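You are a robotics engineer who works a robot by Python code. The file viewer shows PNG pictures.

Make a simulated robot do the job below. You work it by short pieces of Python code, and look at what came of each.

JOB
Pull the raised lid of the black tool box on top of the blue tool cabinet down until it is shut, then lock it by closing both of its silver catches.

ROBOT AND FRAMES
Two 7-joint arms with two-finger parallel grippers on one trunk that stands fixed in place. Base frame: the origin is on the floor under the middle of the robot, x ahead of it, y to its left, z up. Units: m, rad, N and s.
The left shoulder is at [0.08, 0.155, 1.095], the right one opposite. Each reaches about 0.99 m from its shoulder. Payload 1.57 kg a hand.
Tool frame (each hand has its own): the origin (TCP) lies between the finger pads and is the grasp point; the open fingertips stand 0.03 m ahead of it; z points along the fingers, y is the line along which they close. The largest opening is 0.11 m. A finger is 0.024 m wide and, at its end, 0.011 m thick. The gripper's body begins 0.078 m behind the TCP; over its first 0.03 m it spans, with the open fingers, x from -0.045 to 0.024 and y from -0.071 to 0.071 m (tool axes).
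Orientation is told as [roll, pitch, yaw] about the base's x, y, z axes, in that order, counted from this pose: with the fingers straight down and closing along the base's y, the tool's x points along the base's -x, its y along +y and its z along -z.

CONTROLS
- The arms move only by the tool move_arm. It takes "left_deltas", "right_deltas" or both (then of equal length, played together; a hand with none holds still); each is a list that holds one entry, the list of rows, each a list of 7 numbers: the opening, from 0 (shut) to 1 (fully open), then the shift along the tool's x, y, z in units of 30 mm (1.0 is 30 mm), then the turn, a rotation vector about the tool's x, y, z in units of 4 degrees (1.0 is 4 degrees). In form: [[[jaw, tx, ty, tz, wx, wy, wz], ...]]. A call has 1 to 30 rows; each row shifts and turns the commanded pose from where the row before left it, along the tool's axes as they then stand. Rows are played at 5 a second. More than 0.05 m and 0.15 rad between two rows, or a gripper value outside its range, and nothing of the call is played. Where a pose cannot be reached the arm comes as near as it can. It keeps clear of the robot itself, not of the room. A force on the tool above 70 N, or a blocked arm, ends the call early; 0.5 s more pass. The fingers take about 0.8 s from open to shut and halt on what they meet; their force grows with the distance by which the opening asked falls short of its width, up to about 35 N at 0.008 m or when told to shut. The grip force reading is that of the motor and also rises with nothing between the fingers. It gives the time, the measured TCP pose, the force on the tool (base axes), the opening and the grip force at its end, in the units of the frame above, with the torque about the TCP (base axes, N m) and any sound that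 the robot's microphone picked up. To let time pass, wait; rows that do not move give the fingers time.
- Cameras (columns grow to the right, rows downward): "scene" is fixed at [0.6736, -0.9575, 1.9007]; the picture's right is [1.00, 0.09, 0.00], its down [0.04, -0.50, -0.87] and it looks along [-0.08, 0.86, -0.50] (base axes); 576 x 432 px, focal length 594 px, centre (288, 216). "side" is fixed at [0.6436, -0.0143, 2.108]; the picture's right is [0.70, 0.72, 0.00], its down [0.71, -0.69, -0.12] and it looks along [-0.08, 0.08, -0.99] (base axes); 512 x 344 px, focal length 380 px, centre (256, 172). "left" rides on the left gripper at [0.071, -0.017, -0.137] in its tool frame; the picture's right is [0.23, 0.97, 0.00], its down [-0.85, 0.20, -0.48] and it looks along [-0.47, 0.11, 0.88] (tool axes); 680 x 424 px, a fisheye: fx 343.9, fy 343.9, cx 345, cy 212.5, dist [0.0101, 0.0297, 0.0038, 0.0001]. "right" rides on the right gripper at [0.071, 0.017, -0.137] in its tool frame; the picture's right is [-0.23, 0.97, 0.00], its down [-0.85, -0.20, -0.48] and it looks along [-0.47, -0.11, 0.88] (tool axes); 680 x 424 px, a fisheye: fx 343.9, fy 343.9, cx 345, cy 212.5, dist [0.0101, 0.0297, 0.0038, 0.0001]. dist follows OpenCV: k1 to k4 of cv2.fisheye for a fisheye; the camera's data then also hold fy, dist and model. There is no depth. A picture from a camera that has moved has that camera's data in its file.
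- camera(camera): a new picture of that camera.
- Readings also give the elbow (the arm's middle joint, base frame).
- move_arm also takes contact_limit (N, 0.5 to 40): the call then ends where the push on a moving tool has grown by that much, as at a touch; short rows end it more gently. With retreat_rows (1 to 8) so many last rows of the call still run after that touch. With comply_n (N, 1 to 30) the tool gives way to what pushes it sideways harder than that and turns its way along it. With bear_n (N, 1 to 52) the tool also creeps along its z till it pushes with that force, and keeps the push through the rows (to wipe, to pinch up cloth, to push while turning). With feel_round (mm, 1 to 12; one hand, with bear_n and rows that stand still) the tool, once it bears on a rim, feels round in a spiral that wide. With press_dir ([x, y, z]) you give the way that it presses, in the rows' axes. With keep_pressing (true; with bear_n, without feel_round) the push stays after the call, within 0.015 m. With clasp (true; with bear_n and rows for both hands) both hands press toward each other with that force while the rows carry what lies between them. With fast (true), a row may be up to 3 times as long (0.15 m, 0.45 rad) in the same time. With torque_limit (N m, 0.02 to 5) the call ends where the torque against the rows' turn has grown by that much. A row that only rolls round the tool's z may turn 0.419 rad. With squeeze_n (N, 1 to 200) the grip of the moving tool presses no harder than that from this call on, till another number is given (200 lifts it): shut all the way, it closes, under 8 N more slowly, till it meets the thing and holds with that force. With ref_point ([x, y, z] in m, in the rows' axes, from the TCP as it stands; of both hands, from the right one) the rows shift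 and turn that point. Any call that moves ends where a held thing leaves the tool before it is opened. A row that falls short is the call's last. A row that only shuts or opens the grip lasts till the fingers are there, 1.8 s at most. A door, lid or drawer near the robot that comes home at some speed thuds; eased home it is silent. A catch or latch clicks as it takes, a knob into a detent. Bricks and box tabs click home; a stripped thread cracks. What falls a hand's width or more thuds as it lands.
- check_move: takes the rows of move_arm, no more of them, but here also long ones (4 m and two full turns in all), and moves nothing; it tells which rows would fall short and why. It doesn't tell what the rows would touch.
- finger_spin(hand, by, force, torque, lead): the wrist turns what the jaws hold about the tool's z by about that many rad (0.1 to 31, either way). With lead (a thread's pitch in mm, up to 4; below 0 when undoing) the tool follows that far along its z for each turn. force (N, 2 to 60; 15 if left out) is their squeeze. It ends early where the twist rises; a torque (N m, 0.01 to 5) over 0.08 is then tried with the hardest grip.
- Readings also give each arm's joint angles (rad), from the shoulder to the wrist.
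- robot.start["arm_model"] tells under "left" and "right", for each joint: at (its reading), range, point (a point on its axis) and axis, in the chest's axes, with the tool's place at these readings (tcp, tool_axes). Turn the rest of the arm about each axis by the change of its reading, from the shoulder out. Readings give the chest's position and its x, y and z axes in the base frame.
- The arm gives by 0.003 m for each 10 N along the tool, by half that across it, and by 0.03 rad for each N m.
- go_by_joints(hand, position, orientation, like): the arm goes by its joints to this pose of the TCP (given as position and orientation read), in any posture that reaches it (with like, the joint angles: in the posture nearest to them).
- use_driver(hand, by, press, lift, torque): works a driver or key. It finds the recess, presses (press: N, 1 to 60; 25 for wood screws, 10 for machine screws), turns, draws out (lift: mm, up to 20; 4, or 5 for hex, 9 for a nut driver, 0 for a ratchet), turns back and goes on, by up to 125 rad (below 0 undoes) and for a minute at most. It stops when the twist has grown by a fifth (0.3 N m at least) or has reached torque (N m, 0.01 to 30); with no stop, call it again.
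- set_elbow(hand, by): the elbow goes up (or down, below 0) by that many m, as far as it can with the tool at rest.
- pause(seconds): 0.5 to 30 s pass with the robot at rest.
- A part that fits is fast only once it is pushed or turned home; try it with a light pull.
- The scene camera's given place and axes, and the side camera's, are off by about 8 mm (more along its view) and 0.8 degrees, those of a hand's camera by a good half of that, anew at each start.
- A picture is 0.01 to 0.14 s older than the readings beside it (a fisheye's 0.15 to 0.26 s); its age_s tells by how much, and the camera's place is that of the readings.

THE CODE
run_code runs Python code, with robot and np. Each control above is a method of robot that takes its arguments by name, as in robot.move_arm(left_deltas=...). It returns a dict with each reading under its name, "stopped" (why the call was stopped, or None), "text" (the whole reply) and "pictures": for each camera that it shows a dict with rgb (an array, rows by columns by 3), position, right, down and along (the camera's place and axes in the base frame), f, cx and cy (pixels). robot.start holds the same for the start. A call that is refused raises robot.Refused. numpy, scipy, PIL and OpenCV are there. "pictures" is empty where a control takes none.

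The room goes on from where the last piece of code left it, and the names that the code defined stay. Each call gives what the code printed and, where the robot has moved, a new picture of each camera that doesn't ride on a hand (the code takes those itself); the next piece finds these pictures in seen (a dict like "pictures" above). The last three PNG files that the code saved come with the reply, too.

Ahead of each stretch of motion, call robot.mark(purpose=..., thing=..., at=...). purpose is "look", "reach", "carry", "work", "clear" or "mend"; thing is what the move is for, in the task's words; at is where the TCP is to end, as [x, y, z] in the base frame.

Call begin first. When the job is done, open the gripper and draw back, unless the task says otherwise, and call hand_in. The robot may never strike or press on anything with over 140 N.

Request:
begin()

```text
The code runs in /workdir/runs/start0.
clock: 0.0
left_position: [0.4034, 0.162, 1.428]
left_orientation: [-0.001, -0.001, -0.002]
left_ft_force: [0.6, -0.9, 0.9]
left_ft_torque: [0.01, -0.01, -0.01]
left_finger_gap: 0.1101
left_finger_force: 0.1
left_joint angles: [1.29, -0.148, 1.297, 1.169, -0.019, 2.011, -0.003]
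left_elbow: [0.1034, 0.1622, 1.4864]
right_position: [0.3907, -0.1915, 1.4292]
right_orientation: [-0.002, -0.001, -0.001]
right_ft_force: [-0.5, 0.5, 0.4]
right_ft_torque: [0.01, -0.02, 0.02]
right_finger_gap: 0.1098
right_finger_force: 0.1
right_joint angles: [1.025, -0.141, 0.99, 1.201, -0.045, 2.011, -0.058]
right_elbow: [0.0896, -0.1721, 1.4878]
chest position: [0.0819, 0.0009, 1.095]
chest axes: [[1.0, -0.0004, -0.002], [0.0004, 1.0, 0.0001], [0.002, -0.0001, 1.0]]
at 0 s; pictures: scene, side
```

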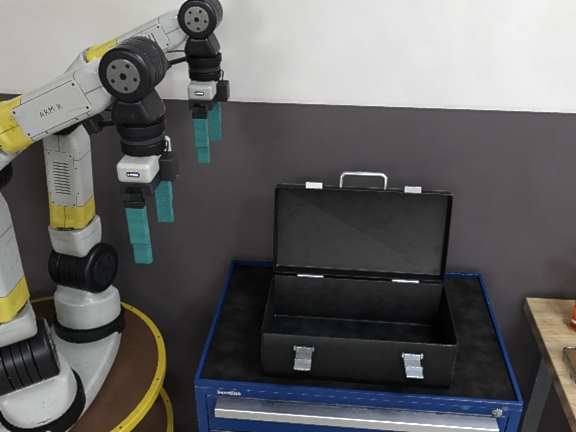

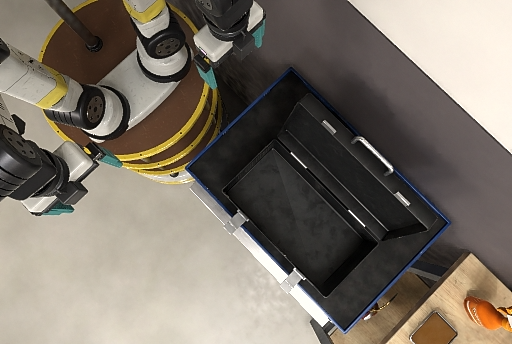

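```python
from PIL import Image
import json
S=robot.start
print(S.keys())
print(S['text'])
print(S['arm_model'])
for k,p in S['pictures'].items():
    print(k,{a:b for a,b in p.items() if a!='rgb'})
def crop(p,box,s,name):
    im=Image.fromarray(np.asarray(p['rgb']).astype(np.uint8)).crop(box)
    im=im.resize((im.width*s,im.height*s),Image.LANCZOS); im.save(name)
crop(S['pictures']['scene'],(230,160,490,420),4,'a.png')
crop(S['pictures']['side'],(180,60,460,340),4,'b.png')
```

```text
dict_keys(['stopped', 'text', 'clock', 'left_position', 'left_orientation', 'left_ft_force', 'left_ft_torque', 'left_finger_gap', 'left_finger_force', 'left_joint angles', 'left_elbow', 'right_position', 'right_orientation', 'right_ft_force', 'right_ft_torque', 'right_finger_gap', 'right_finger_force', 'right_joint angles', 'right_elbow', 'chest position', 'chest axes', 'pictures', 'arm_model'])
clock: 0.0
left_position: [0.4034, 0.162, 1.428]
left_orientation: [-0.001, -0.001, -0.002]
left_ft_force: [0.6, -0.9, 0.9]
left_ft_torque: [0.01, -0.01, -0.01]
left_finger_gap: 0.1101
left_finger_force: 0.1
left_joint angles: [1.29, -0.148, 1.297, 1.169, -0.019, 2.011, -0.003]
left_elbow: [0.1034, 0.1622, 1.4864]
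right_position: [0.3907, -0.1915, 1.4292]
right_orientation: [-0.002, -0.001, -0.001]
right_ft_force: [-0.5, 0.5, 0.4]
right_ft_torque: [0.01, -0.02, 0.02]
right_finger_gap: 0.1098
right_finger_force: 0.1
right_joint angles: [1.025, -0.141, 0.99, 1.201, -0.045, 2.011, -0.058]
right_elbow: [0.0896, -0.1721, 1.4878]
chest position: [0.0819, 0.0009, 1.095]
chest axes: [[1.0, -0.0004, -0.002], [0.0004, 1.0, 0.0001], [0.002, -0.0001, 1.0]]
{'left': {'at': [1.28962, -0.14888, 1.2973, 1.1692, -0.01868, 2.01132, -0.00401], 'range': [[-2.25147, 2.25147], [-1.46608, 2.05949], [-2.56563, 2.56563], [0.03491, 2.56563], [-2.86234, 2.86234], [-2.00713, 2.00713], [-3.00197, 3.00197]], 'point': [[-0.0019, 0.1312, -0.1478], [-0.0022, 0.1551, 0.0003], [-0.0073, 0.157, 0.1178], [0.0193, 0.1615, 0.3937], [0.1032, 0.1625, 0.4764], [0.3167, 0.1632, 0.5781], [0.317, 0.1632, 0.5081]], 'axis': [[-0.002, 0.1594, 0.9872], [-0.9607, 0.2739, -0.0462], [0.0432, -0.0169, -0.9989], [0.0047, 0.9998, -0.0167], [-0.9027, -0.0029, -0.4303], [-0.0033, 1.0, 0.0002], [-0.0042, -0.0003, 1.0]], 'slides': [False, False, False, False, False, False, False], 'tcp': [0.3177, 0.1633, 0.3351], 'tool_axes': [[-1.0, 0.0006, -0.0042], [0.0006, 1.0, 0.0003], [0.0042, 0.0003, -1.0]]}, 'right': {'at': [1.02381, -0.14207, 0.98995, 1.20026, -0.04555, 2.01044, -0.05742], 'range': [[-2.25147, 2.25147], [-1.46608, 2.05949], [-2.56563, 2.56563], [0.03491, 2.56563], [-2.86234, 2.86234], [-2.00713, 2.00713], [-3.00197, 3.00197]], 'point': [[-0.0019, -0.131, -0.1478], [-0.0022, -0.1549, 0.0003], [-0.0111, -0.1594, 0.1175], [0.0065, -0.1715, 0.3939], [0.0902, -0.1782, 0.4765], [0.3034, -0.1905, 0.5782], [0.3037, -0.1905, 0.5082]], 'axis': [[0.002, 0.1592, -0.9872], [0.8539, 0.5135, 0.0846], [-0.0757, -0.0383, 0.9964], [0.0382, 0.9984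, 0.0413], [0.9014, -0.0523, 0.4299], [0.0578, 0.9983, 0.0002], [0.0047, -0.0001, -1.0]], 'slides': [False, False, False, False, False, False, False], 'tcp': [0.3045, -0.1905, 0.3352], 'tool_axes': [[-1.0, 0.0004, -0.0047], [0.0004, 1.0, -0.0001], [0.0047, -0.0001, -1.0]]}}
scene {'position': array([ 0.6736, -0.9575,  1.9007]), 'right': array([0.9962, 0.0869, 0.    ]), 'down': array([ 0.0435, -0.4991, -0.8655]), 'along': array([-0.0752,  0.8622, -0.501 ]), 'f': 593.5, 'cx': 288.0, 'cy': 216.0, 'age_s': 0.077}
right {'position': array([ 0.3186, -0.1735,  1.5641]), 'right': array([2.256e-01, 9.743e-01, 2.000e-04]), 'down': array([ 0.8545, -0.1979,  0.4803]), 'along': array([ 0.4679, -0.1082, -0.8771]), 'f': 343.9, 'cx': 345.0, 'cy': 212.5, 'fy': 343.9, 'dist': array([0.0101, 0.0297, 0.0038, 0.0001]), 'model': 'fisheye', 'age_s': 0.23}
left {'position': array([0.3324, 0.1464, 1.5661]), 'right': array([-2.265e-01,  9.740e-01,  2.000e-04]), 'down': array([0.8554, 0.1987, 0.4784]), 'along': array([ 0.4658,  0.1086, -0.8782]), 'f': 343.9, 'cx': 345.0, 'cy': 212.5, 'fy': 343.9, 'dist': array([0.0101, 0.0297, 0.0038, 0.0001]), 'model': 'fisheye', 'age_s': 0.218}
side {'position': array([ 0.6436, -0.0143,  2.108 ]), 'right': array([0.6956, 0.7184, 0.    ]), 'down': array([ 0.7136, -0.6909, -0.1159]), 'along': array([-0.0832,  0.0806, -0.9933]), 'f': 379.7, 'cx': 256.0, 'cy': 172.0, 'age_s': 0.117}
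at 0 s; pictures: a.png, b.png
```

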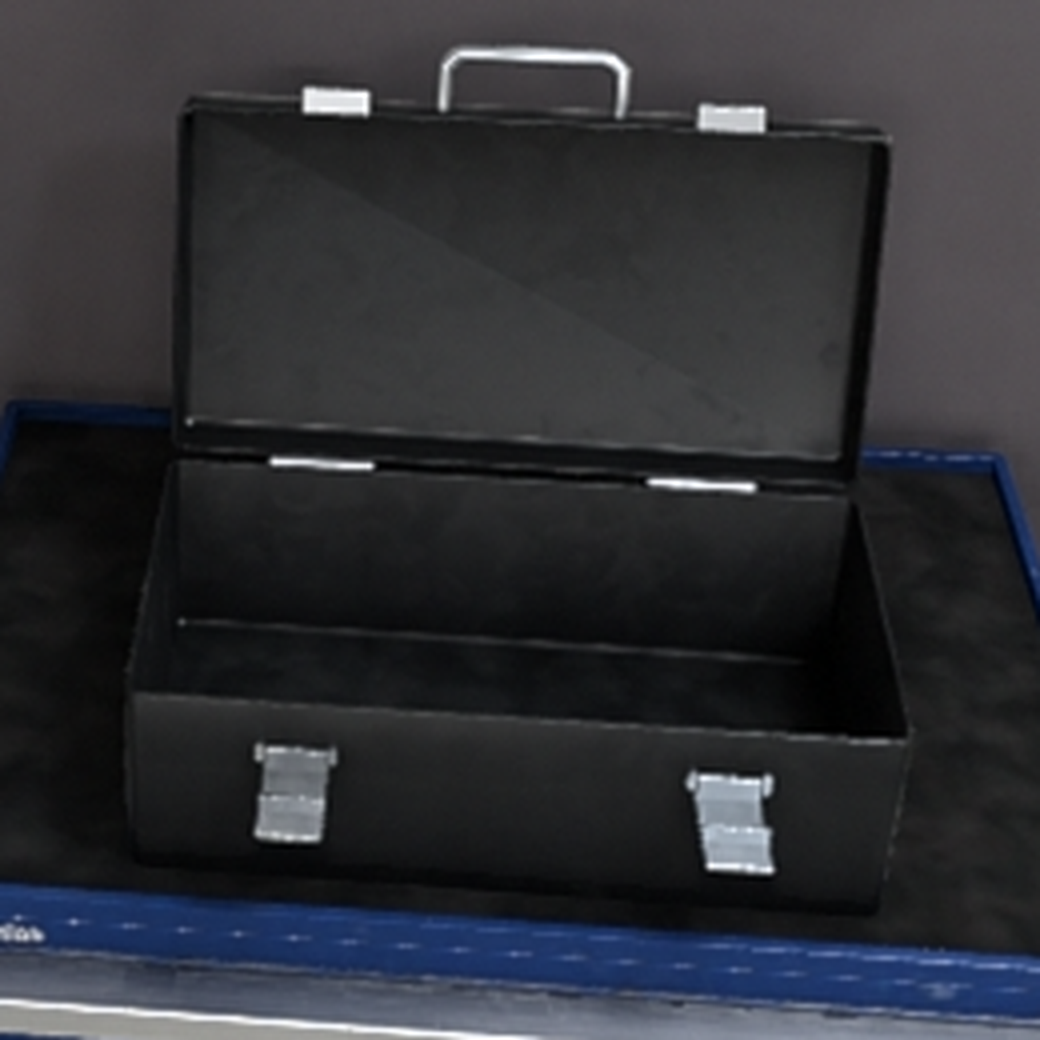

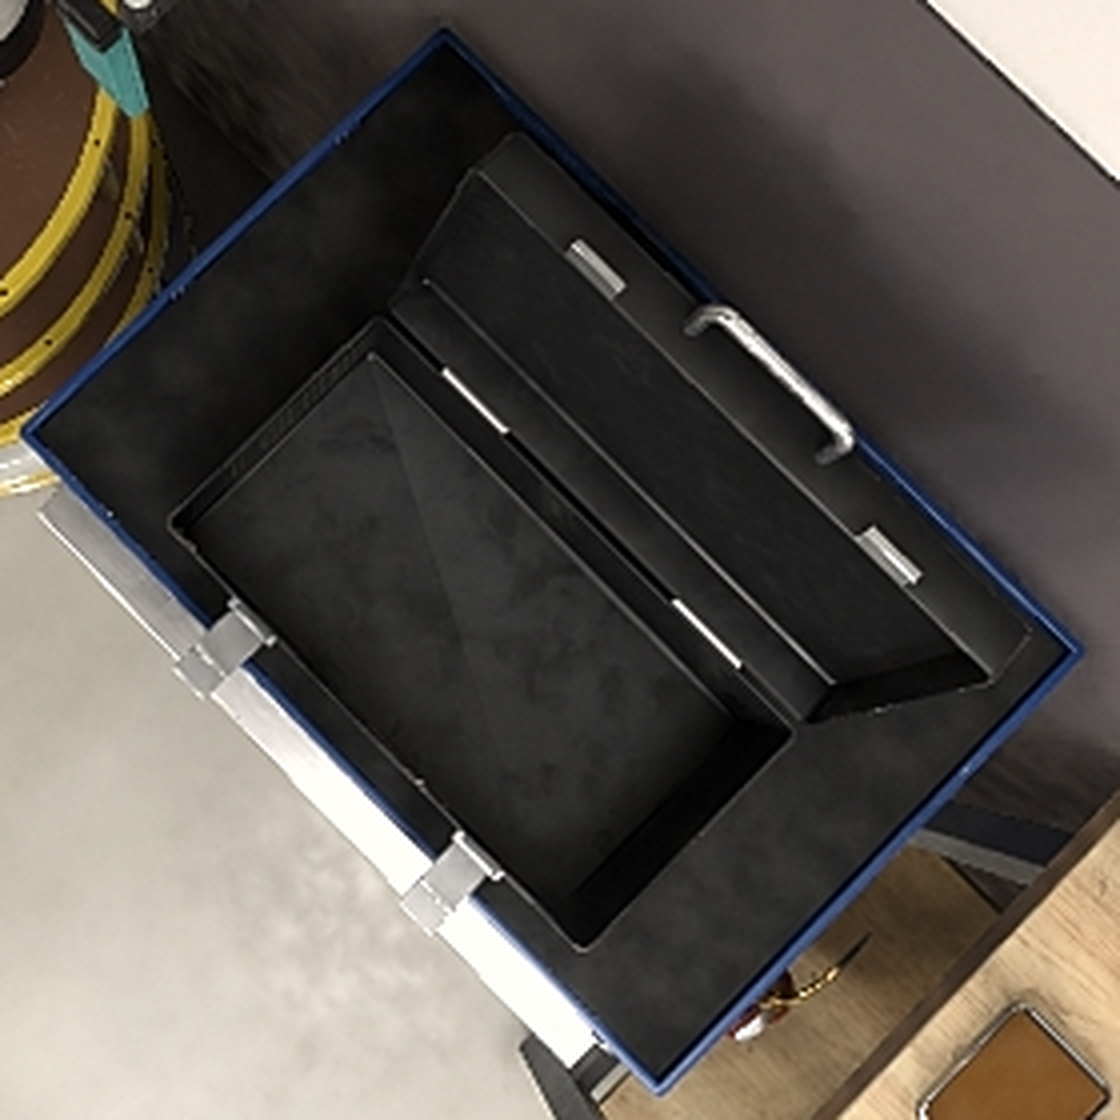

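```python
import cv2
P0=S['pictures']
def ray(p,u,v):
    if p.get('model')=='fisheye':
        K=np.array([[p['f'],0,p['cx']],[0,p['fy'],p['cy']],[0,0,1.]])
        x,y=cv2.fisheye.undistortPoints(np.array([[[u,v]]],float),K,np.array(p['dist'],float))[0,0]
    else:
        x=(u-p['cx'])/p['f']; y=(v-p['cy'])/p['f']
    d=x*np.array(p['right'])+y*np.array(p['down'])+np.array(p['along'])
    return np.array(p['position']),d/np.linalg.norm(d)
def proj(p,X):
    X=np.array(X,float)-p['position']
    c=np.array([X@p['right'],X@p['down'],X@p['along']])
    if p.get('model')=='fisheye':
        r=np.hypot(c[0],c[1]); th=np.arctan2(r,c[2]); k=p['dist']
        td=th*(1+k[0]*th**2+k[1]*th**4+k[2]*th**6+k[3]*th**8)
        return np.array([p['cx']+p['f']*td*c[0]/r,p['cy']+p['fy']*td*c[1]/r])
    return np.array([p['cx']+p['f']*c[0]/c[2],p['cy']+p['f']*c[1]/c[2]])
def tri(*obs):
    A=np.zeros((3,3));b=np.zeros(3);rs=[]
    for p,u,v in obs:
        o,d=ray(p,u,v);M=np.eye(3)-np.outer(d,d);A+=M;b+=M@o;rs.append((o,M))
    X=np.linalg.solve(A,b)
    return X,[np.linalg.norm(M@(X-o)) for o,M in rs]
np.set_printoptions(precision=4,suppress=True)
def sc(u,v): return (P0['scene'],230+u/4,160+v/4)
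def sd(u,v): return (P0['side'],180+u/4,60+v/4)
pts={
'rimFL':((133,690),(170,522)),
'rimFR':((911,740),(583,950)),
'rimBL':((176,461),(378,316)),
'rimBR':((852,494),(793,733)),
'h1a':((271,461),(444,370)),'h1b':((375,467),(507,432)),
'h2a':((648,482),(674,600)),'h2b':((756,487),(741,667)),
'lidL':((186,110),(474,172)),'lidR':((888,140),(992,682)),
'handleMid':((535,53),(786,372)),
'hfootL':((444,110),(690,328)),'hfootR':((621,117),(824,461)),
'keepL':((336,101),(598,267)),'keepR':((732,118),(891,556)),
'c1pivL':((258,752),(232,603)),'c1pivR':((335,756),(272,643)),
'c1tipL':((255,836),(175,668)),'c1tipR':((321,840),(206,698)),
'c2pivL':((691,780),(459,835)),'c2pivR':((771,784),(500,877)),
'c2tipL':((706,868),(402,902)),'c2tipR':((774,872),(433,934)),
'cabBL':((10,405),(444,32)),'cabBR':((1001,456),(1081,650)),
}
W={}
for k,(a,b) in pts.items():
    X,e=tri(sc(*a),sd(*b));W[k]=X;print(k,X,np.round(e,4))
crop(P0['left'],(0,0,680,424),2,'a.png')
crop(P0['right'],(0,0,680,424),2,'b.png')
```

```text
rimFL [ 0.5364 -0.0309  1.0838] [0.0054 0.0054]
rimFR [ 0.9292 -0.0303  1.0787] [0.0056 0.0056]
rimBL [0.5351 0.1686 1.0849] [0.0073 0.0073]
rimBR [0.9266 0.1697 1.0835] [0.0056 0.0056]
h1a [0.5918 0.175  1.0834] [0.006 0.006]
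h1b [0.6523 0.176  1.0819] [0.0064 0.0064]
h2a [0.811  0.1765 1.0801] [0.0061 0.0061]
h2b [0.8732 0.1768 1.0801] [0.0058 0.0058]
lidL [0.5368 0.2282 1.2856] [0.0073 0.0073]
lidR [0.9293 0.2311 1.2806] [0.0056 0.0056]
handleMid [0.7325 0.2627 1.3113] [0.0067 0.0067]
hfootL [0.6822 0.2539 1.2778] [0.0072 0.0072]
hfootR [0.7839 0.2538 1.2773] [0.0057 0.0057]
keepL [0.6219 0.2383 1.2892] [0.0064 0.0064]
keepR [0.8437 0.2395 1.2864] [0.006 0.006]
c1pivL [ 0.6025 -0.0393  1.0541] [0.0044 0.0044]
c1pivR [ 0.6418 -0.0385  1.0537] [0.0047 0.0047]
c1tipL [ 0.6065 -0.0982  1.0534] [0.0035 0.0035]
c1tipR [ 0.6375 -0.0971  1.0523] [0.005 0.005]
c2pivL [ 0.8234 -0.0373  1.0503] [0.0043 0.0043]
c2pivR [ 0.8631 -0.0369  1.0504] [0.0048 0.0048]
c2tipL [ 0.8272 -0.0964  1.0488] [0.0032 0.0032]
c2tipR [ 0.8584 -0.0962  1.0484] [0.0048 0.0048]
cabBL [0.3962 0.3834 0.97  ] [0.0063 0.0063]
cabBR [1.07   0.3916 0.9598] [0.0075 0.0075]
at 0 s; pictures: a.png, b.png
```

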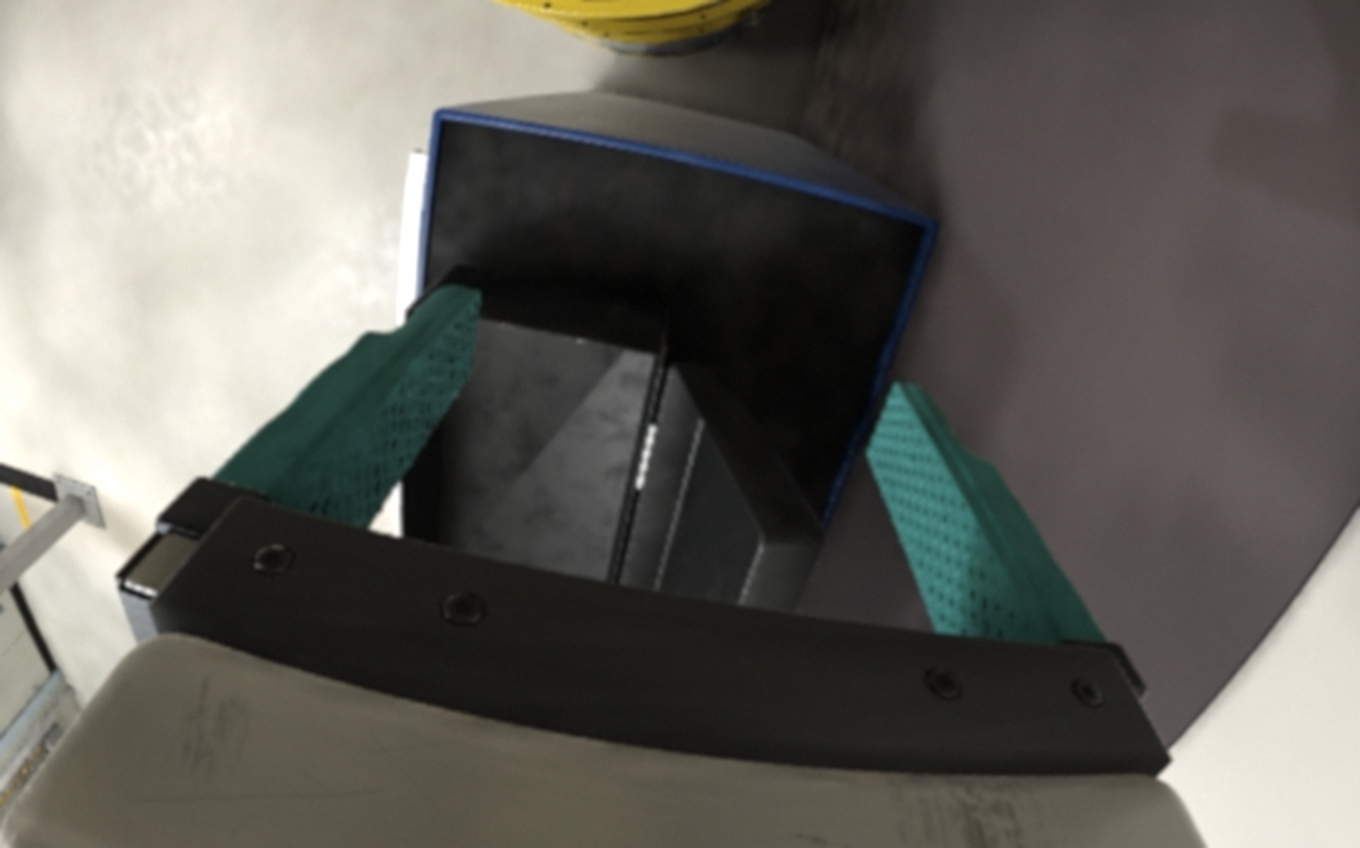

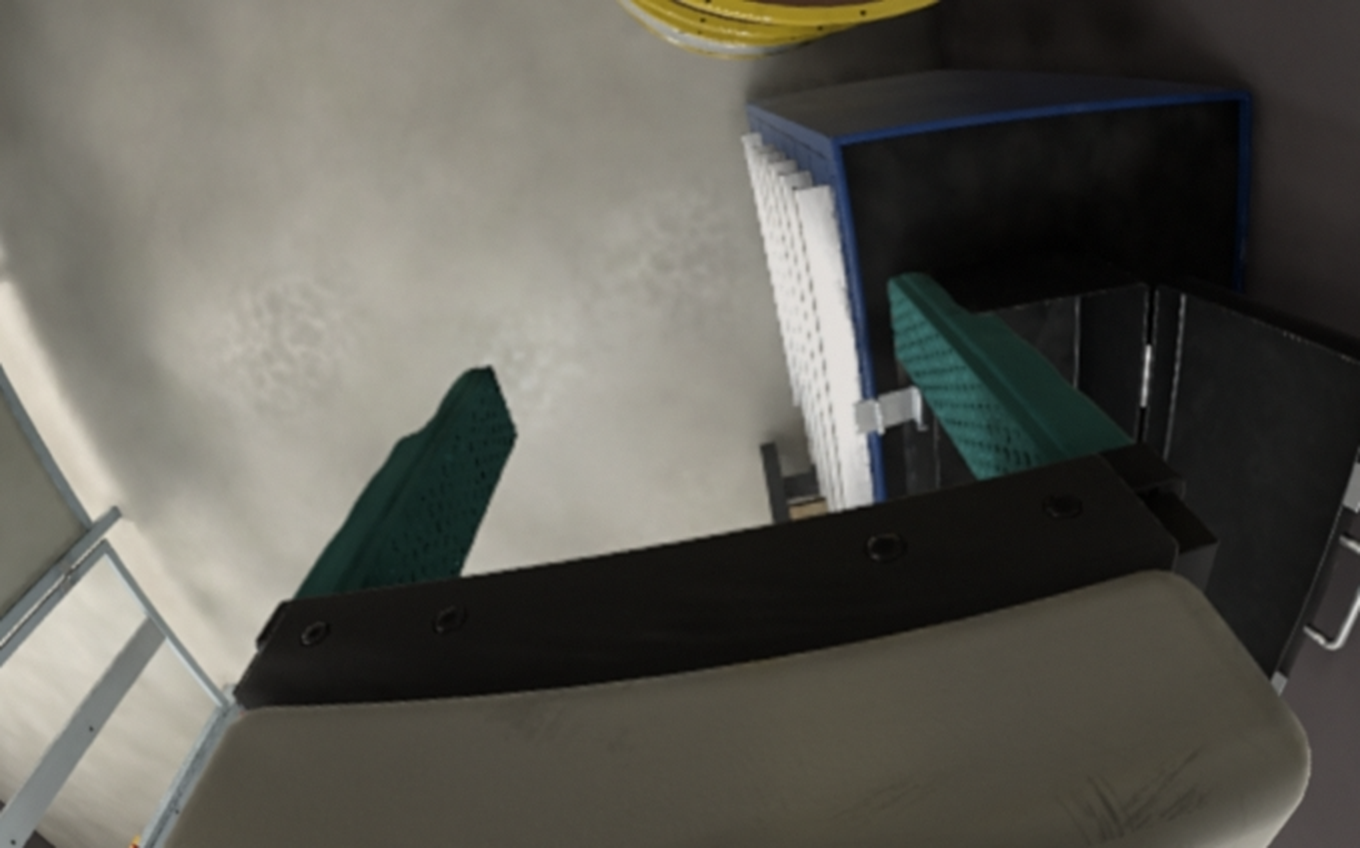

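```python
from PIL import ImageDraw
def zoom(p,box,s,gamma=1.0,pts=None,grid=10):
    a=np.asarray(p['rgb']).astype(float)/255
    a=(a**gamma*255).astype(np.uint8)
    im=Image.fromarray(a).crop(box)
    im=im.resize((im.width*s,im.height*s),Image.BICUBIC)
    d=ImageDraw.Draw(im)
    if grid:
        for u in range((box[0]//grid+1)*grid,box[2],grid):
            d.line([((u-box[0])*s,0),((u-box[0])*s,6)],fill=(255,255,0)); d.text(((u-box[0])*s+2,6),str(u),fill=(255,255,0))
        for v in range((box[1]//grid+1)*grid,box[3],grid):
            d.line([(0,(v-box[1])*s),(6,(v-box[1])*s)],fill=(255,255,0)); d.text((8,(v-box[1])*s-4),str(v),fill=(255,255,0))
    if pts is not None:
        for X in pts:
            u,v=proj(p,X);u=(u-box[0])*s;v=(v-box[1])*s
            d.ellipse([u-2,v-2,u+2,v+2],fill=(255,0,0))
    return im
def sheet(ims,name,cols=2):
    w=max(i.width for i in ims);h=max(i.height for i in ims)
    rows=(len(ims)+cols-1)//cols
    o=Image.new('RGB',(w*cols,h*rows))
    for k,i in enumerate(ims): o.paste(i,((k%cols)*w,(k//cols)*h))
    o.save(name)
sheet([zoom(P0['scene'],(280,335,330,385),12),zoom(P0['scene'],(390,340,440,390),12),zoom(P0['side'],(212,197,262,247),12),zoom(P0['side'],(268,256,318,306),12)],'a.png')
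def tips(pos,gap=0.11):
    pos=np.array(pos);o=[]
    for sy in (-1,1):
        for sx in (-1,1):
            for t in (0,0.011): o.append(pos+[sx*0.012,sy*(gap/2+t),-0.03])
    return o
T=tips(S['left_position'])+tips(S['right_position'])
sheet([zoom(P0['scene'],(110,170,210,270),6,pts=T),zoom(P0['scene'],(160,80,260,180),6,pts=T),zoom(P0['side'],(180,0,280,100),6,pts=T),zoom(P0['side'],(30,130,130,230),6,pts=T)],'b.png')
sheet([zoom(P0['right'],(415,180,475,240),10,pts=W.values()),zoom(P0['right'],(560,220,680,350),5,0.7,pts=W.values()),zoom(P0['left'],(300,160,420,310),5,0.6,pts=W.values()),zoom(P0['right'],(520,120,640,240),5,0.6,pts=W.values())],'c.png')
```

```text
at 0 s; pictures: a.png, b.png, c.png
```

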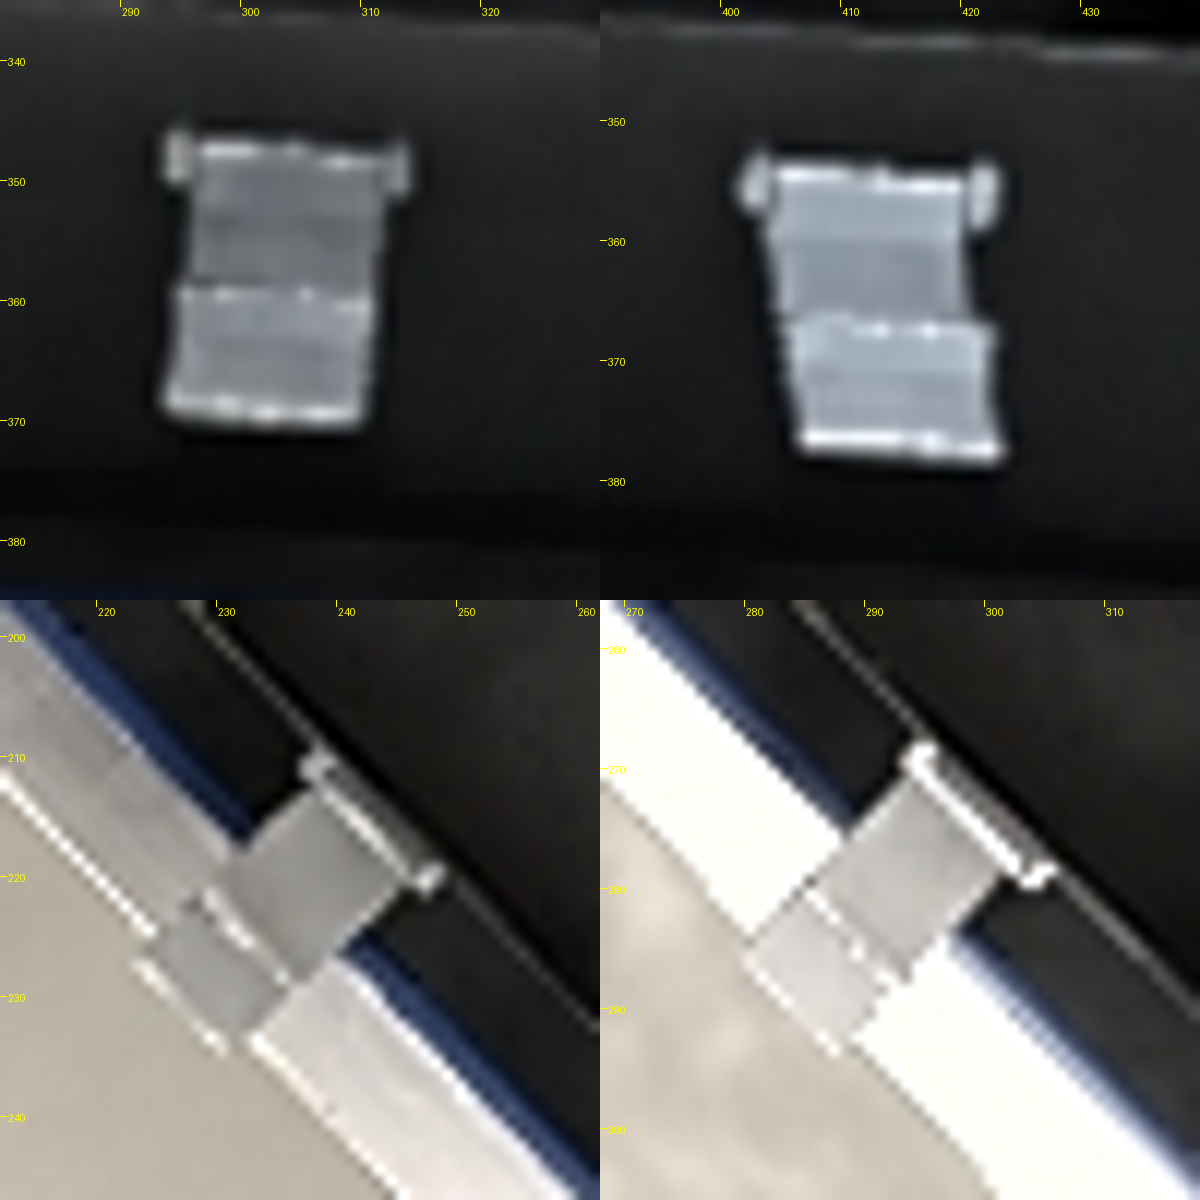

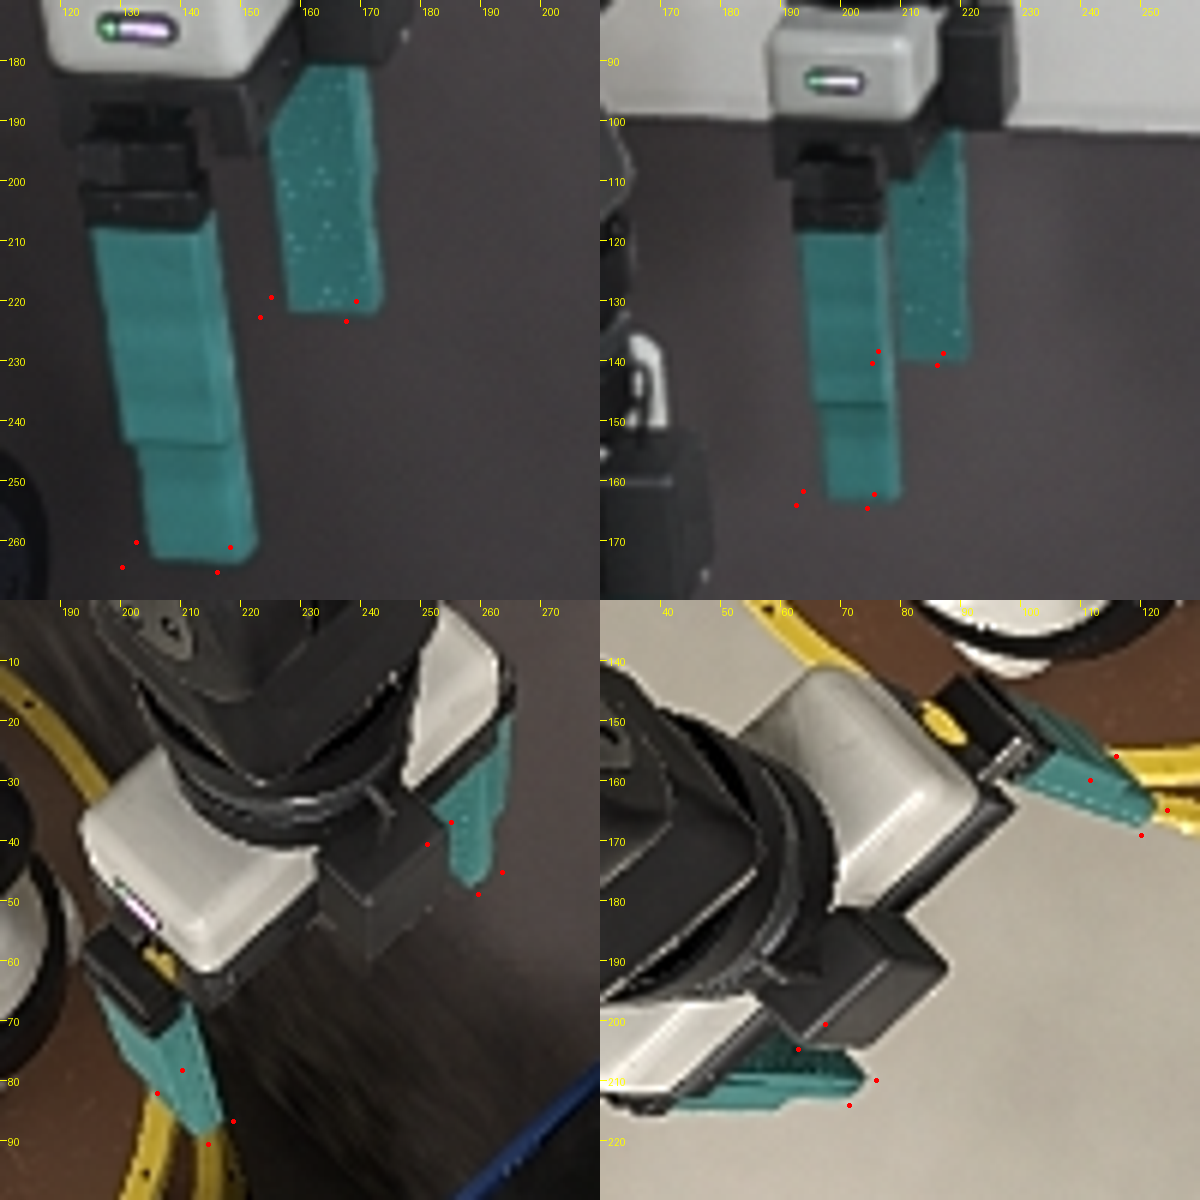

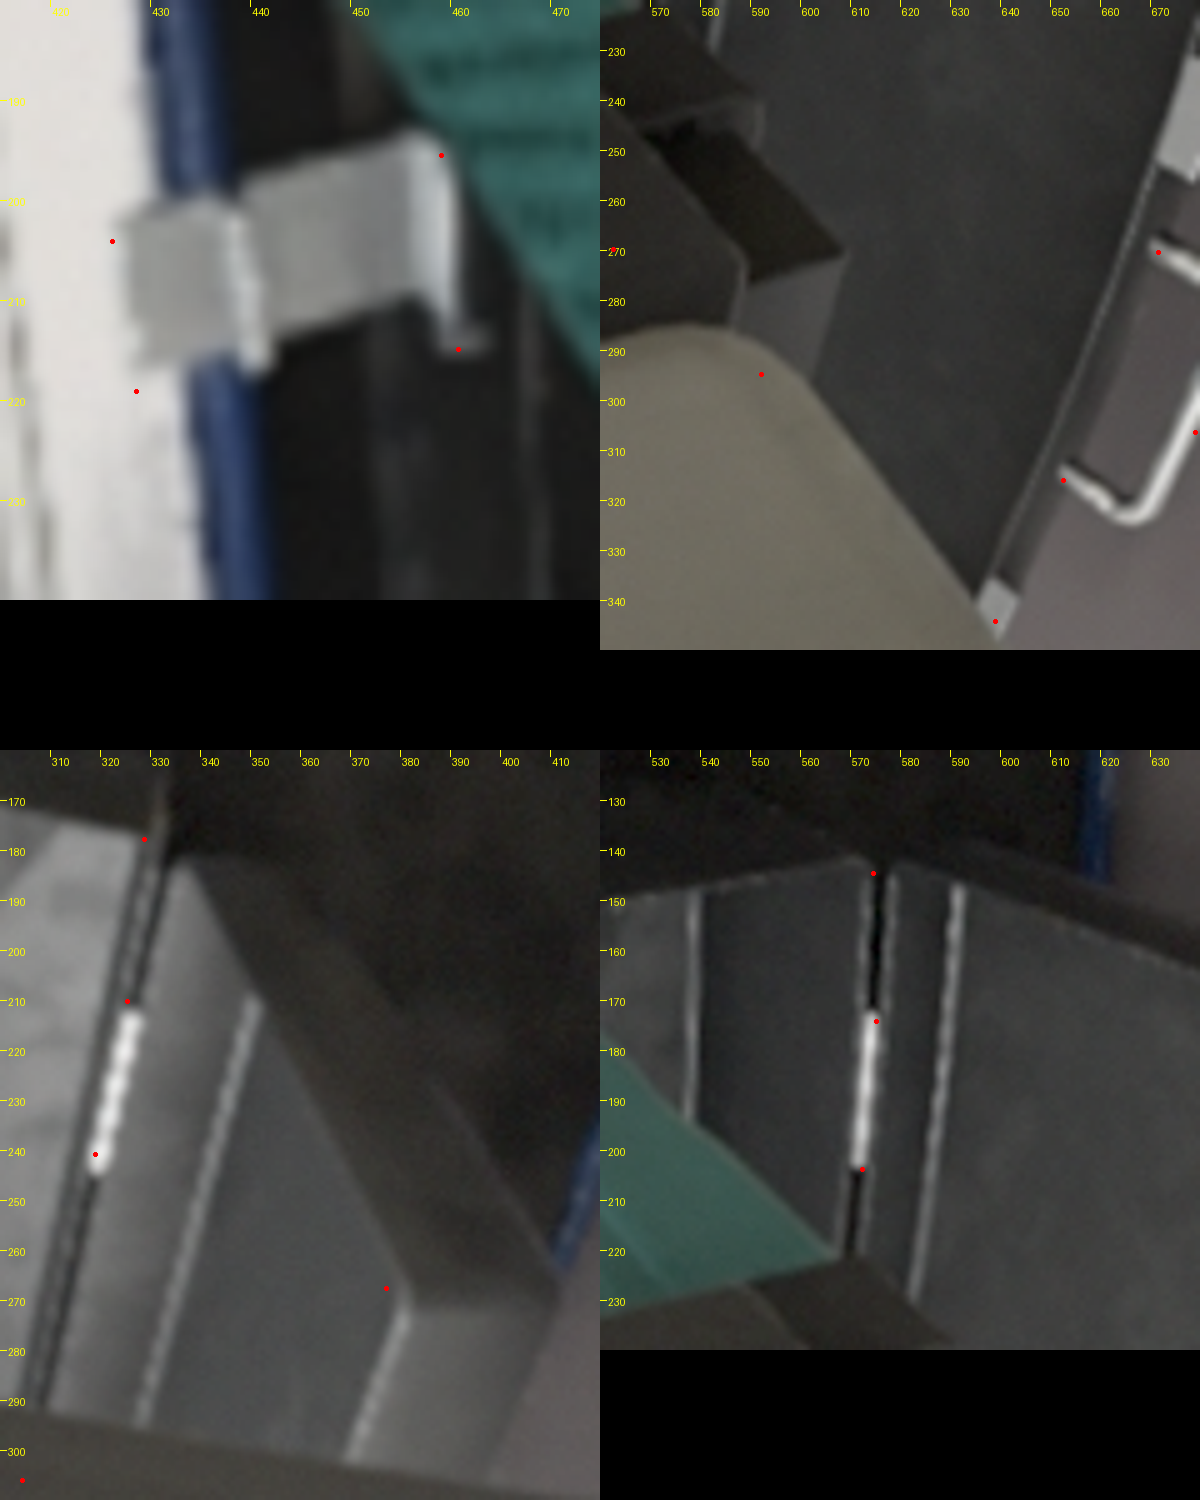

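```python
from scipy.spatial.transform import Rotation as Rot
from scipy.optimize import least_squares
CN=['scene','side','left','right']
def corr(p,c):
    R=np.array([p['right'],p['down'],p['along']]).T
    U,_,Vt=np.linalg.svd(R);R=U@Vt
    q=dict(p);R2=R@Rot.from_rotvec(c[3:]).as_matrix()
    q['position']=np.array(p['position'])+R@c[:3];q['right'],q['down'],q['along']=R2.T
    return q
OBS=[]  # (cam name, pic, point name or xyz, u, v, sigma)
for k,(a,b) in pts.items():
    s=1.2 if k in('lidL','lidR','keepL','keepR','hfootL','hfootR') else 0.7
    OBS.append(('scene',)+sc(*a)[:1]+(k,)+sc(*a)[1:]+(s,));OBS.append(('side',)+sd(*b)[:1]+(k,)+sd(*b)[1:]+(s,))
L=np.array(S['left_position']);Rr=np.array(S['right_position'])
OBS+=[('scene',P0['scene'],Rr+[0,-0.064,-0.029],142.8,263.4,0.8),
('scene',P0['scene'],Rr+[0,0.055,-0.029],165.2,222.1,0.8),
('scene',P0['scene'],L+[0,-0.064,-0.029],203.4,163.1,0.8),
('scene',P0['scene'],L+[0,0.055,-0.029],215.4,140,0.8),
('side',P0['side'],L+[0.012,-0.06,-0.029],215.2,87.6,1.2),
('side',P0['side'],L+[0.012,0.06,-0.029],260.2,46.3,1.2),
('side',P0['side'],Rr+[0.012,0.06,-0.029],120.8,165.8,1.2),
('side',P0['side'],Rr+[0.012,-0.06,-0.029],72.7,211,1.2),
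('right',P0['right'],'c1tipL',426.5,201.5,1),('right',P0['right'],'c1tipR',429,216.8,1),('right',P0['right'],'c1pivR',460.5,214,1),
('right',P0['right'],'hfootL',671,268.5,1.5),('right',P0['right'],'hfootR',652.5,313.5,1.5),
('right',P0['right'],'h1a',574.3,172.3,0.7),('right',P0['right'],'h1b',571.7,203.5,0.7),
('left',P0['left'],'h1a',326.6,212,0.7),('left',P0['left'],'h1b',319.3,244.5,0.7),
('left',P0['left'],'lidL',381.5,270.5,1.5),('left',P0['left'],'cabBL',467,111,1),('right',P0['right'],'cabBL',623.5,47.5,1),
('left',P0['left'],'cabFL',219,57,1),('right',P0['right'],'cabFL',418,71,1),('side',P0['side'],'cabFL',186.5,168.5,1),('scene',P0['scene'],'cabFL',196,380,1.2)]
def bundle(OBS,W0,extra=None):
    names=list(W0)
    def res(x):
        C=dict(zip(CN,x[:24].reshape(4,6)));X=dict(zip(names,x[24:].reshape(-1,3)));r=[]
        cache={}
        for c,p,k,u,v,s in OBS:
            if id(p) not in cache: cache[id(p)]=corr(p,C[c])
            r+=list((proj(cache[id(p)],X[k] if isinstance(k,str) else k)-[u,v])/s)
        for c in CN:
            m=1 if c in('scene','side') else 0.55
            r+=list(C[c]/(m*np.array([.005,.005,.009,.008,.008,.008])))
        for g in (['rimFL','rimFR','rimBL','rimBR'],['h1a','h1b','h2a','h2b'],['lidL','lidR'],['c1pivL','c1pivR','c2pivL','c2pivR'],['cabBL','cabBR','cabFL'],['keepL','keepR']):
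            z=np.array([X[k][2] for k in g]);r+=list((z-z.mean())/0.0005)
        if extra: r+=extra(X)
        return np.array(r)
    o=least_squares(res,np.r_[np.zeros(24),np.array([W0[k] for k in names]).ravel()],loss='soft_l1',x_scale=0.01)
    print('rms',np.sqrt(np.mean(o.fun**2)))
    return dict(zip(CN,o.x[:24].reshape(4,6))),dict(zip(names,o.x[24:].reshape(-1,3)))
W['cabFL']=np.array([0.4,-0.07,0.965])
CC,WW=bundle(OBS,W)
for k,v in CC.items():print(k,v)
for k,v in WW.items():print(k,v)
# wall
ps=corr(P0['scene'],CC['scene']);pd=corr(P0['side'],CC['side'])
o,d=ray(pd,412.5,60);o2,d2=ray(ps,400,107);o3,d3=ray(ps,240,102)
n=np.cross(d2,d3);t=((o2-o)@n)/(d@n);print('wall line',o+t*d)
```

```text
rms 0.34331041317636235
scene [-0.0014 -0.0009 -0.0001 -0.0006 -0.0056 -0.0053]
side [ 0.0014  0.0017 -0.0004 -0.0003  0.0012  0.0024]
left [-0.0007 -0.0036  0.0038  0.0036 -0.0009  0.0008]
right [-0.0013  0.0011 -0.0044  0.0003  0.0003 -0.0007]
rimFL [ 0.5345 -0.0311  1.0835]
rimFR [ 0.9264 -0.031   1.0835]
rimBL [0.5326 0.1692 1.0835]
rimBR [0.924  0.1706 1.0836]
h1a [0.5886 0.1752 1.0831]
h1b [0.6508 0.1754 1.0832]
h2a [0.8082 0.1757 1.0831]
h2b [0.8702 0.1761 1.0831]
lidL [0.5338 0.2301 1.2843]
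lidR [0.9253 0.2296 1.2844]
handleMid [0.7294 0.2621 1.3129]
hfootL [0.6792 0.2539 1.2787]
hfootR [0.7805 0.2541 1.2784]
keepL [0.619  0.2384 1.2893]
keepR [0.8402 0.2384 1.2893]
c1pivL [ 0.6004 -0.039   1.0536]
c1pivR [ 0.6401 -0.0384  1.0536]
c1tipL [ 0.6039 -0.0972  1.0518]
c1tipR [ 0.6356 -0.0962  1.0512]
c2pivL [ 0.8209 -0.0377  1.0535]
c2pivR [ 0.8607 -0.0371  1.0535]
c2tipL [ 0.8247 -0.0963  1.0512]
c2tipR [ 0.8563 -0.0961  1.0512]
cabBL [0.3928 0.3847 0.9667]
cabBR [1.0648 0.3884 0.9667]
cabFL [ 0.3952 -0.0634  0.9667]
wall line [0.6425 0.4012 1.4222]
at 0 s; pictures: none, as the robot has not moved
```

```python
from scipy.spatial.transform import Slerp
R0=np.diag([-1.,1,-1]);D=np.pi/180
def pose(r,h): return np.array(r[h+'_position'],float),Rot.from_euler('xyz',r[h+'_orientation']).as_matrix()@R0
def ori(a,phi):
    a*=D;phi*=D
    z=np.array([np.sin(a),np.cos(a)*np.sin(phi),-np.cos(a)*np.cos(phi)]);y=np.array([0,np.cos(phi),np.sin(phi)])
    return np.array([np.cross(y,z),y,z]).T
def rows(start,way):
    p,R=start;o=[]
    for q,Q,j in way:
        o.append([float(j)]+list(map(float,R.T@(q-p)/0.03))+list(map(float,Rot.from_matrix(R.T@Q).as_rotvec()/(4*D))));p,R=q,Q
    return [o]
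def slerp(A,B,s): return A@Rot.from_rotvec(s*Rot.from_matrix(A.T@B).as_rotvec()).as_matrix()
CH=np.array(S['chest position']);CA=np.array(S['chest axes']).T
def fk(h,q):
    m=S['arm_model'][h];R=np.eye(3);t=np.zeros(3);P=[];A=[]
    for i in range(7):
        p=R@np.array(m['point'][i])+t;a=R@np.array(m['axis'][i]);a/=np.linalg.norm(a);P.append(CH+CA@p);A.append(CA@a)
        Q=Rot.from_rotvec(a*(q[i]-m['at'][i])).as_matrix();R=Q@R;t=Q@(t-p)+p
    return CH+CA@(R@np.array(m['tcp'])+t),CA@R@np.array(m['tool_axes']).T,np.array(P),np.array(A)
def ik(h,q,p,R):
    q=np.array(q,float);rg=np.array(S['arm_model'][h]['range'])
    for _ in range(200):
        t,Q,P,A=fk(h,q);e=np.r_[p-t,Rot.from_matrix(R@Q.T).as_rotvec()]
        if np.linalg.norm(e)<1e-4:break
        J=np.r_[np.cross(A,t-P).T,A.T];dq=J.T@np.linalg.solve(J@J.T+1e-4*np.eye(6),e)
        q=np.clip(q+dq*min(1,0.05/np.abs(dq).max()),rg[:,0],rg[:,1])
    return q,np.linalg.norm(e),P
HY,HZ=0.1756,1.083;HU,HW=0.2442,0.0235;XC=0.7295
def bar(th):
    th*=D
    return np.array([XC,HY-HU*np.cos(th)+HW*np.sin(th),HZ+HU*np.sin(th)+HW*np.cos(th)])
AL=33
def lidpose(th,back=0.010):
    R=ori(AL,70-75*th/105.15);return bar(th)-back*R[:,2],R
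wayL=[lidpose(105.15,0.07)+(0.5,)]+[lidpose(t)+(0.5,) for t in np.linspace(105.15,0,11)]
q=S['left_joint angles']
for p,R,j in wayL:
    q,e,P=ik('left',q,p,R);print(p,np.round(q,2),round(e,4),'elb',P[3],'wr',P[5])
RC=ori(25,97)
def ctip(x,y,z): return np.array([x,y,z])-0.03*RC[:,2]
stage=ctip(0.625,-0.085,1.03)-0.17*RC[:,2]
p0,Q0=pose(S,'right')
wayR=[(p0+(stage-p0)*s,slerp(Q0,RC,s),0) for s in np.linspace(0.2,1,5)]+[(ctip(*v),RC,0) for v in [(0.625,-0.085,1.03),(0.625,-0.045,1.09),(0.65,-0.125,1.08),(0.82,-0.125,1.03),(0.85,-0.085,1.03),(0.85,-0.045,1.09)]]
q=S['right_joint angles'];print()
for p,R,j in wayR:
    q,e,P=ik('right',q,p,R);print(p,np.round(q,2),round(e,4),'elb',P[3],'wr',P[5])
print(robot.check_move(right_deltas=rows(pose(S,'right'),wayR))['text'])
print(robot.check_move(left_deltas=rows(pose(S,'left'),wayL))['text'])
print(robot.check_move(left_deltas=rows(pose(S,'left'),wayL),right_deltas=rows(pose(S,'right'),[(stage,RC,0)]*len(wayL)))['text'])
```

```text
[0.6914 0.2672 1.3711] [ 2.25 -0.59  1.58  1.06  0.92  1.46 -0.58] 0.2749 elb [0.2472 0.064  1.4399] wr [0.5416 0.1775 1.5913]
[0.7241 0.2628 1.3209] [ 2.25 -0.68  1.57  1.14  1.02  1.39 -0.65] 0.2951 elb [0.2654 0.0384 1.4224] wr [0.5705 0.1597 1.5434]
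[0.7241 0.2184 1.3329] [ 2.25 -0.71  1.57  1.09  0.89  1.33 -0.55] 0.1735 elb [0.2712 0.0302 1.416 ] wr [0.577  0.1374 1.5481]
[0.7241 0.1725 1.3366] [ 2.25 -0.75  1.56  1.07  0.76  1.28 -0.47] 0.0488 elb [0.2786 0.0193 1.4068] wr [0.5871 0.1165 1.5406]
[0.7241 0.1267 1.3319] [ 2.19 -0.84  1.5   1.08  0.69  1.25 -0.42] 0.0 elb [ 0.2793 -0.0135  1.3898] wr [0.5917 0.0654 1.5263]
[0.7241 0.0825 1.319 ] [ 2.11 -0.94  1.46  1.08  0.64  1.23 -0.38] 0.0 elb [ 0.2733 -0.0533  1.3674] wr [ 0.5917 -0.0037  1.5037]
[0.7241 0.0414 1.2983] [ 2.05 -1.05  1.43  1.09  0.59  1.21 -0.33] 0.0 elb [ 0.2682 -0.0902  1.3385] wr [ 0.5917 -0.0682  1.4701]
[0.7241 0.0046 1.2705] [ 2.   -1.16  1.41  1.1   0.55  1.19 -0.29] 0.0001 elb [ 0.264  -0.123   1.3039] wr [ 0.5917 -0.1264  1.4265]
[ 0.7241 -0.0264  1.2365] [ 1.97 -1.28  1.39  1.1   0.51  1.18 -0.25] 0.0 elb [ 0.2604 -0.1506  1.2644] wr [ 0.5917 -0.1767  1.3741]
[ 0.7241 -0.0508  1.1974] [ 1.95 -1.4   1.39  1.11  0.47  1.16 -0.2 ] 0.0 elb [ 0.2575 -0.1725  1.221 ] wr [ 0.5917 -0.2177  1.3143]
[ 0.7241 -0.0676  1.1545] [ 1.93 -1.47  1.49  1.11  0.3   1.13 -0.09] 0.0001 elb [ 0.252  -0.1842  1.1947] wr [ 0.5917 -0.2484  1.2487]
[ 0.7241 -0.0765  1.1094] [ 1.93 -1.47  1.71  1.11 -0.02  1.1   0.11] 0.0001 elb [ 0.2515 -0.1867  1.1867] wr [ 0.5917 -0.268   1.1791]

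[ 0.4207 -0.2062  1.3449] [ 1.05 -0.17  0.73  1.51  0.3   1.73 -0.21] 0.0 elb [ 0.0824 -0.1701  1.489 ] wr [ 0.402  -0.2845  1.5742]
[ 0.4506 -0.2209  1.2607] [ 1.09 -0.08  0.61  1.77  0.56  1.52 -0.4 ] 0.0 elb [ 0.1    -0.2082  1.4851] wr [ 0.4098 -0.3674  1.4502]
[ 0.4806 -0.2355  1.1764] [ 1.13  0.15  0.57  1.94  0.77  1.37 -0.62] 0.0 elb [ 0.1377 -0.289   1.4609] wr [ 0.4165 -0.4317  1.3048]
[ 0.5105 -0.2502  1.0922] [ 1.16  0.5   0.56  1.98  0.93  1.3  -0.86] 0.0 elb [ 0.1844 -0.3959  1.3881] wr [ 0.425  -0.4714  1.1455]
[ 0.5405 -0.2649  1.0079] [ 1.18  0.91  0.55  1.88  1.02  1.35 -1.02] 0.0 elb [ 0.2252 -0.4815  1.259 ] wr [ 0.4378 -0.4835  0.981 ]
[ 0.6123 -0.112   1.0267] [ 0.95  0.95  0.69  1.97  1.29  1.06 -1.15] 0.0 elb [ 0.2967 -0.4419  1.2542] wr [ 0.5096 -0.3306  0.9998]
[ 0.6123 -0.072   1.0867] [ 0.92  0.84  0.78  2.05  1.41  1.   -1.14] 0.0 elb [ 0.2882 -0.4198  1.2981] wr [ 0.5096 -0.2906  1.0598]
[ 0.6373 -0.152   1.0767] [ 0.96  0.87  0.7   1.86  1.24  1.12 -0.96] 0.0 elb [ 0.2819 -0.4353  1.283 ] wr [ 0.5346 -0.3706  1.0498]
[ 0.8073 -0.152   1.0267] [ 0.64  1.22  0.6   1.12  1.11  1.18 -0.63] 0.0 elb [ 0.3967 -0.377   1.166 ] wr [ 0.7047 -0.3706  0.9998]
[ 0.8373 -0.112   1.0267] [ 0.55  1.27  0.61  1.01  1.12  1.14 -0.59] 0.0 elb [ 0.4193 -0.3459  1.1508] wr [ 0.7346 -0.3306  0.9998]
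[ 0.8373 -0.072   1.0867] [ 0.51  1.16  0.64  1.11  1.16  1.05 -0.58] 0.0 elb [ 0.415  -0.3352  1.1951] wr [ 0.7347 -0.2906  1.0598]
every row is in reach
left hand would fall short: row 1, 2, 3, 4, 7, 9, 10, 11, 12 (row 1: joint 1 at its end (1 is at the shoulder); short by 0.113 m and 0.209 rad; another posture of the arm reaches the last pose)
left hand would fall short: row 1, 2, 3, 4 (row 1: joint 1 at its end (1 is at the shoulder); short by 0.105 m and 0.192 rad; another posture of the arm reaches the last pose)
at 0 s; pictures: scene, side
```

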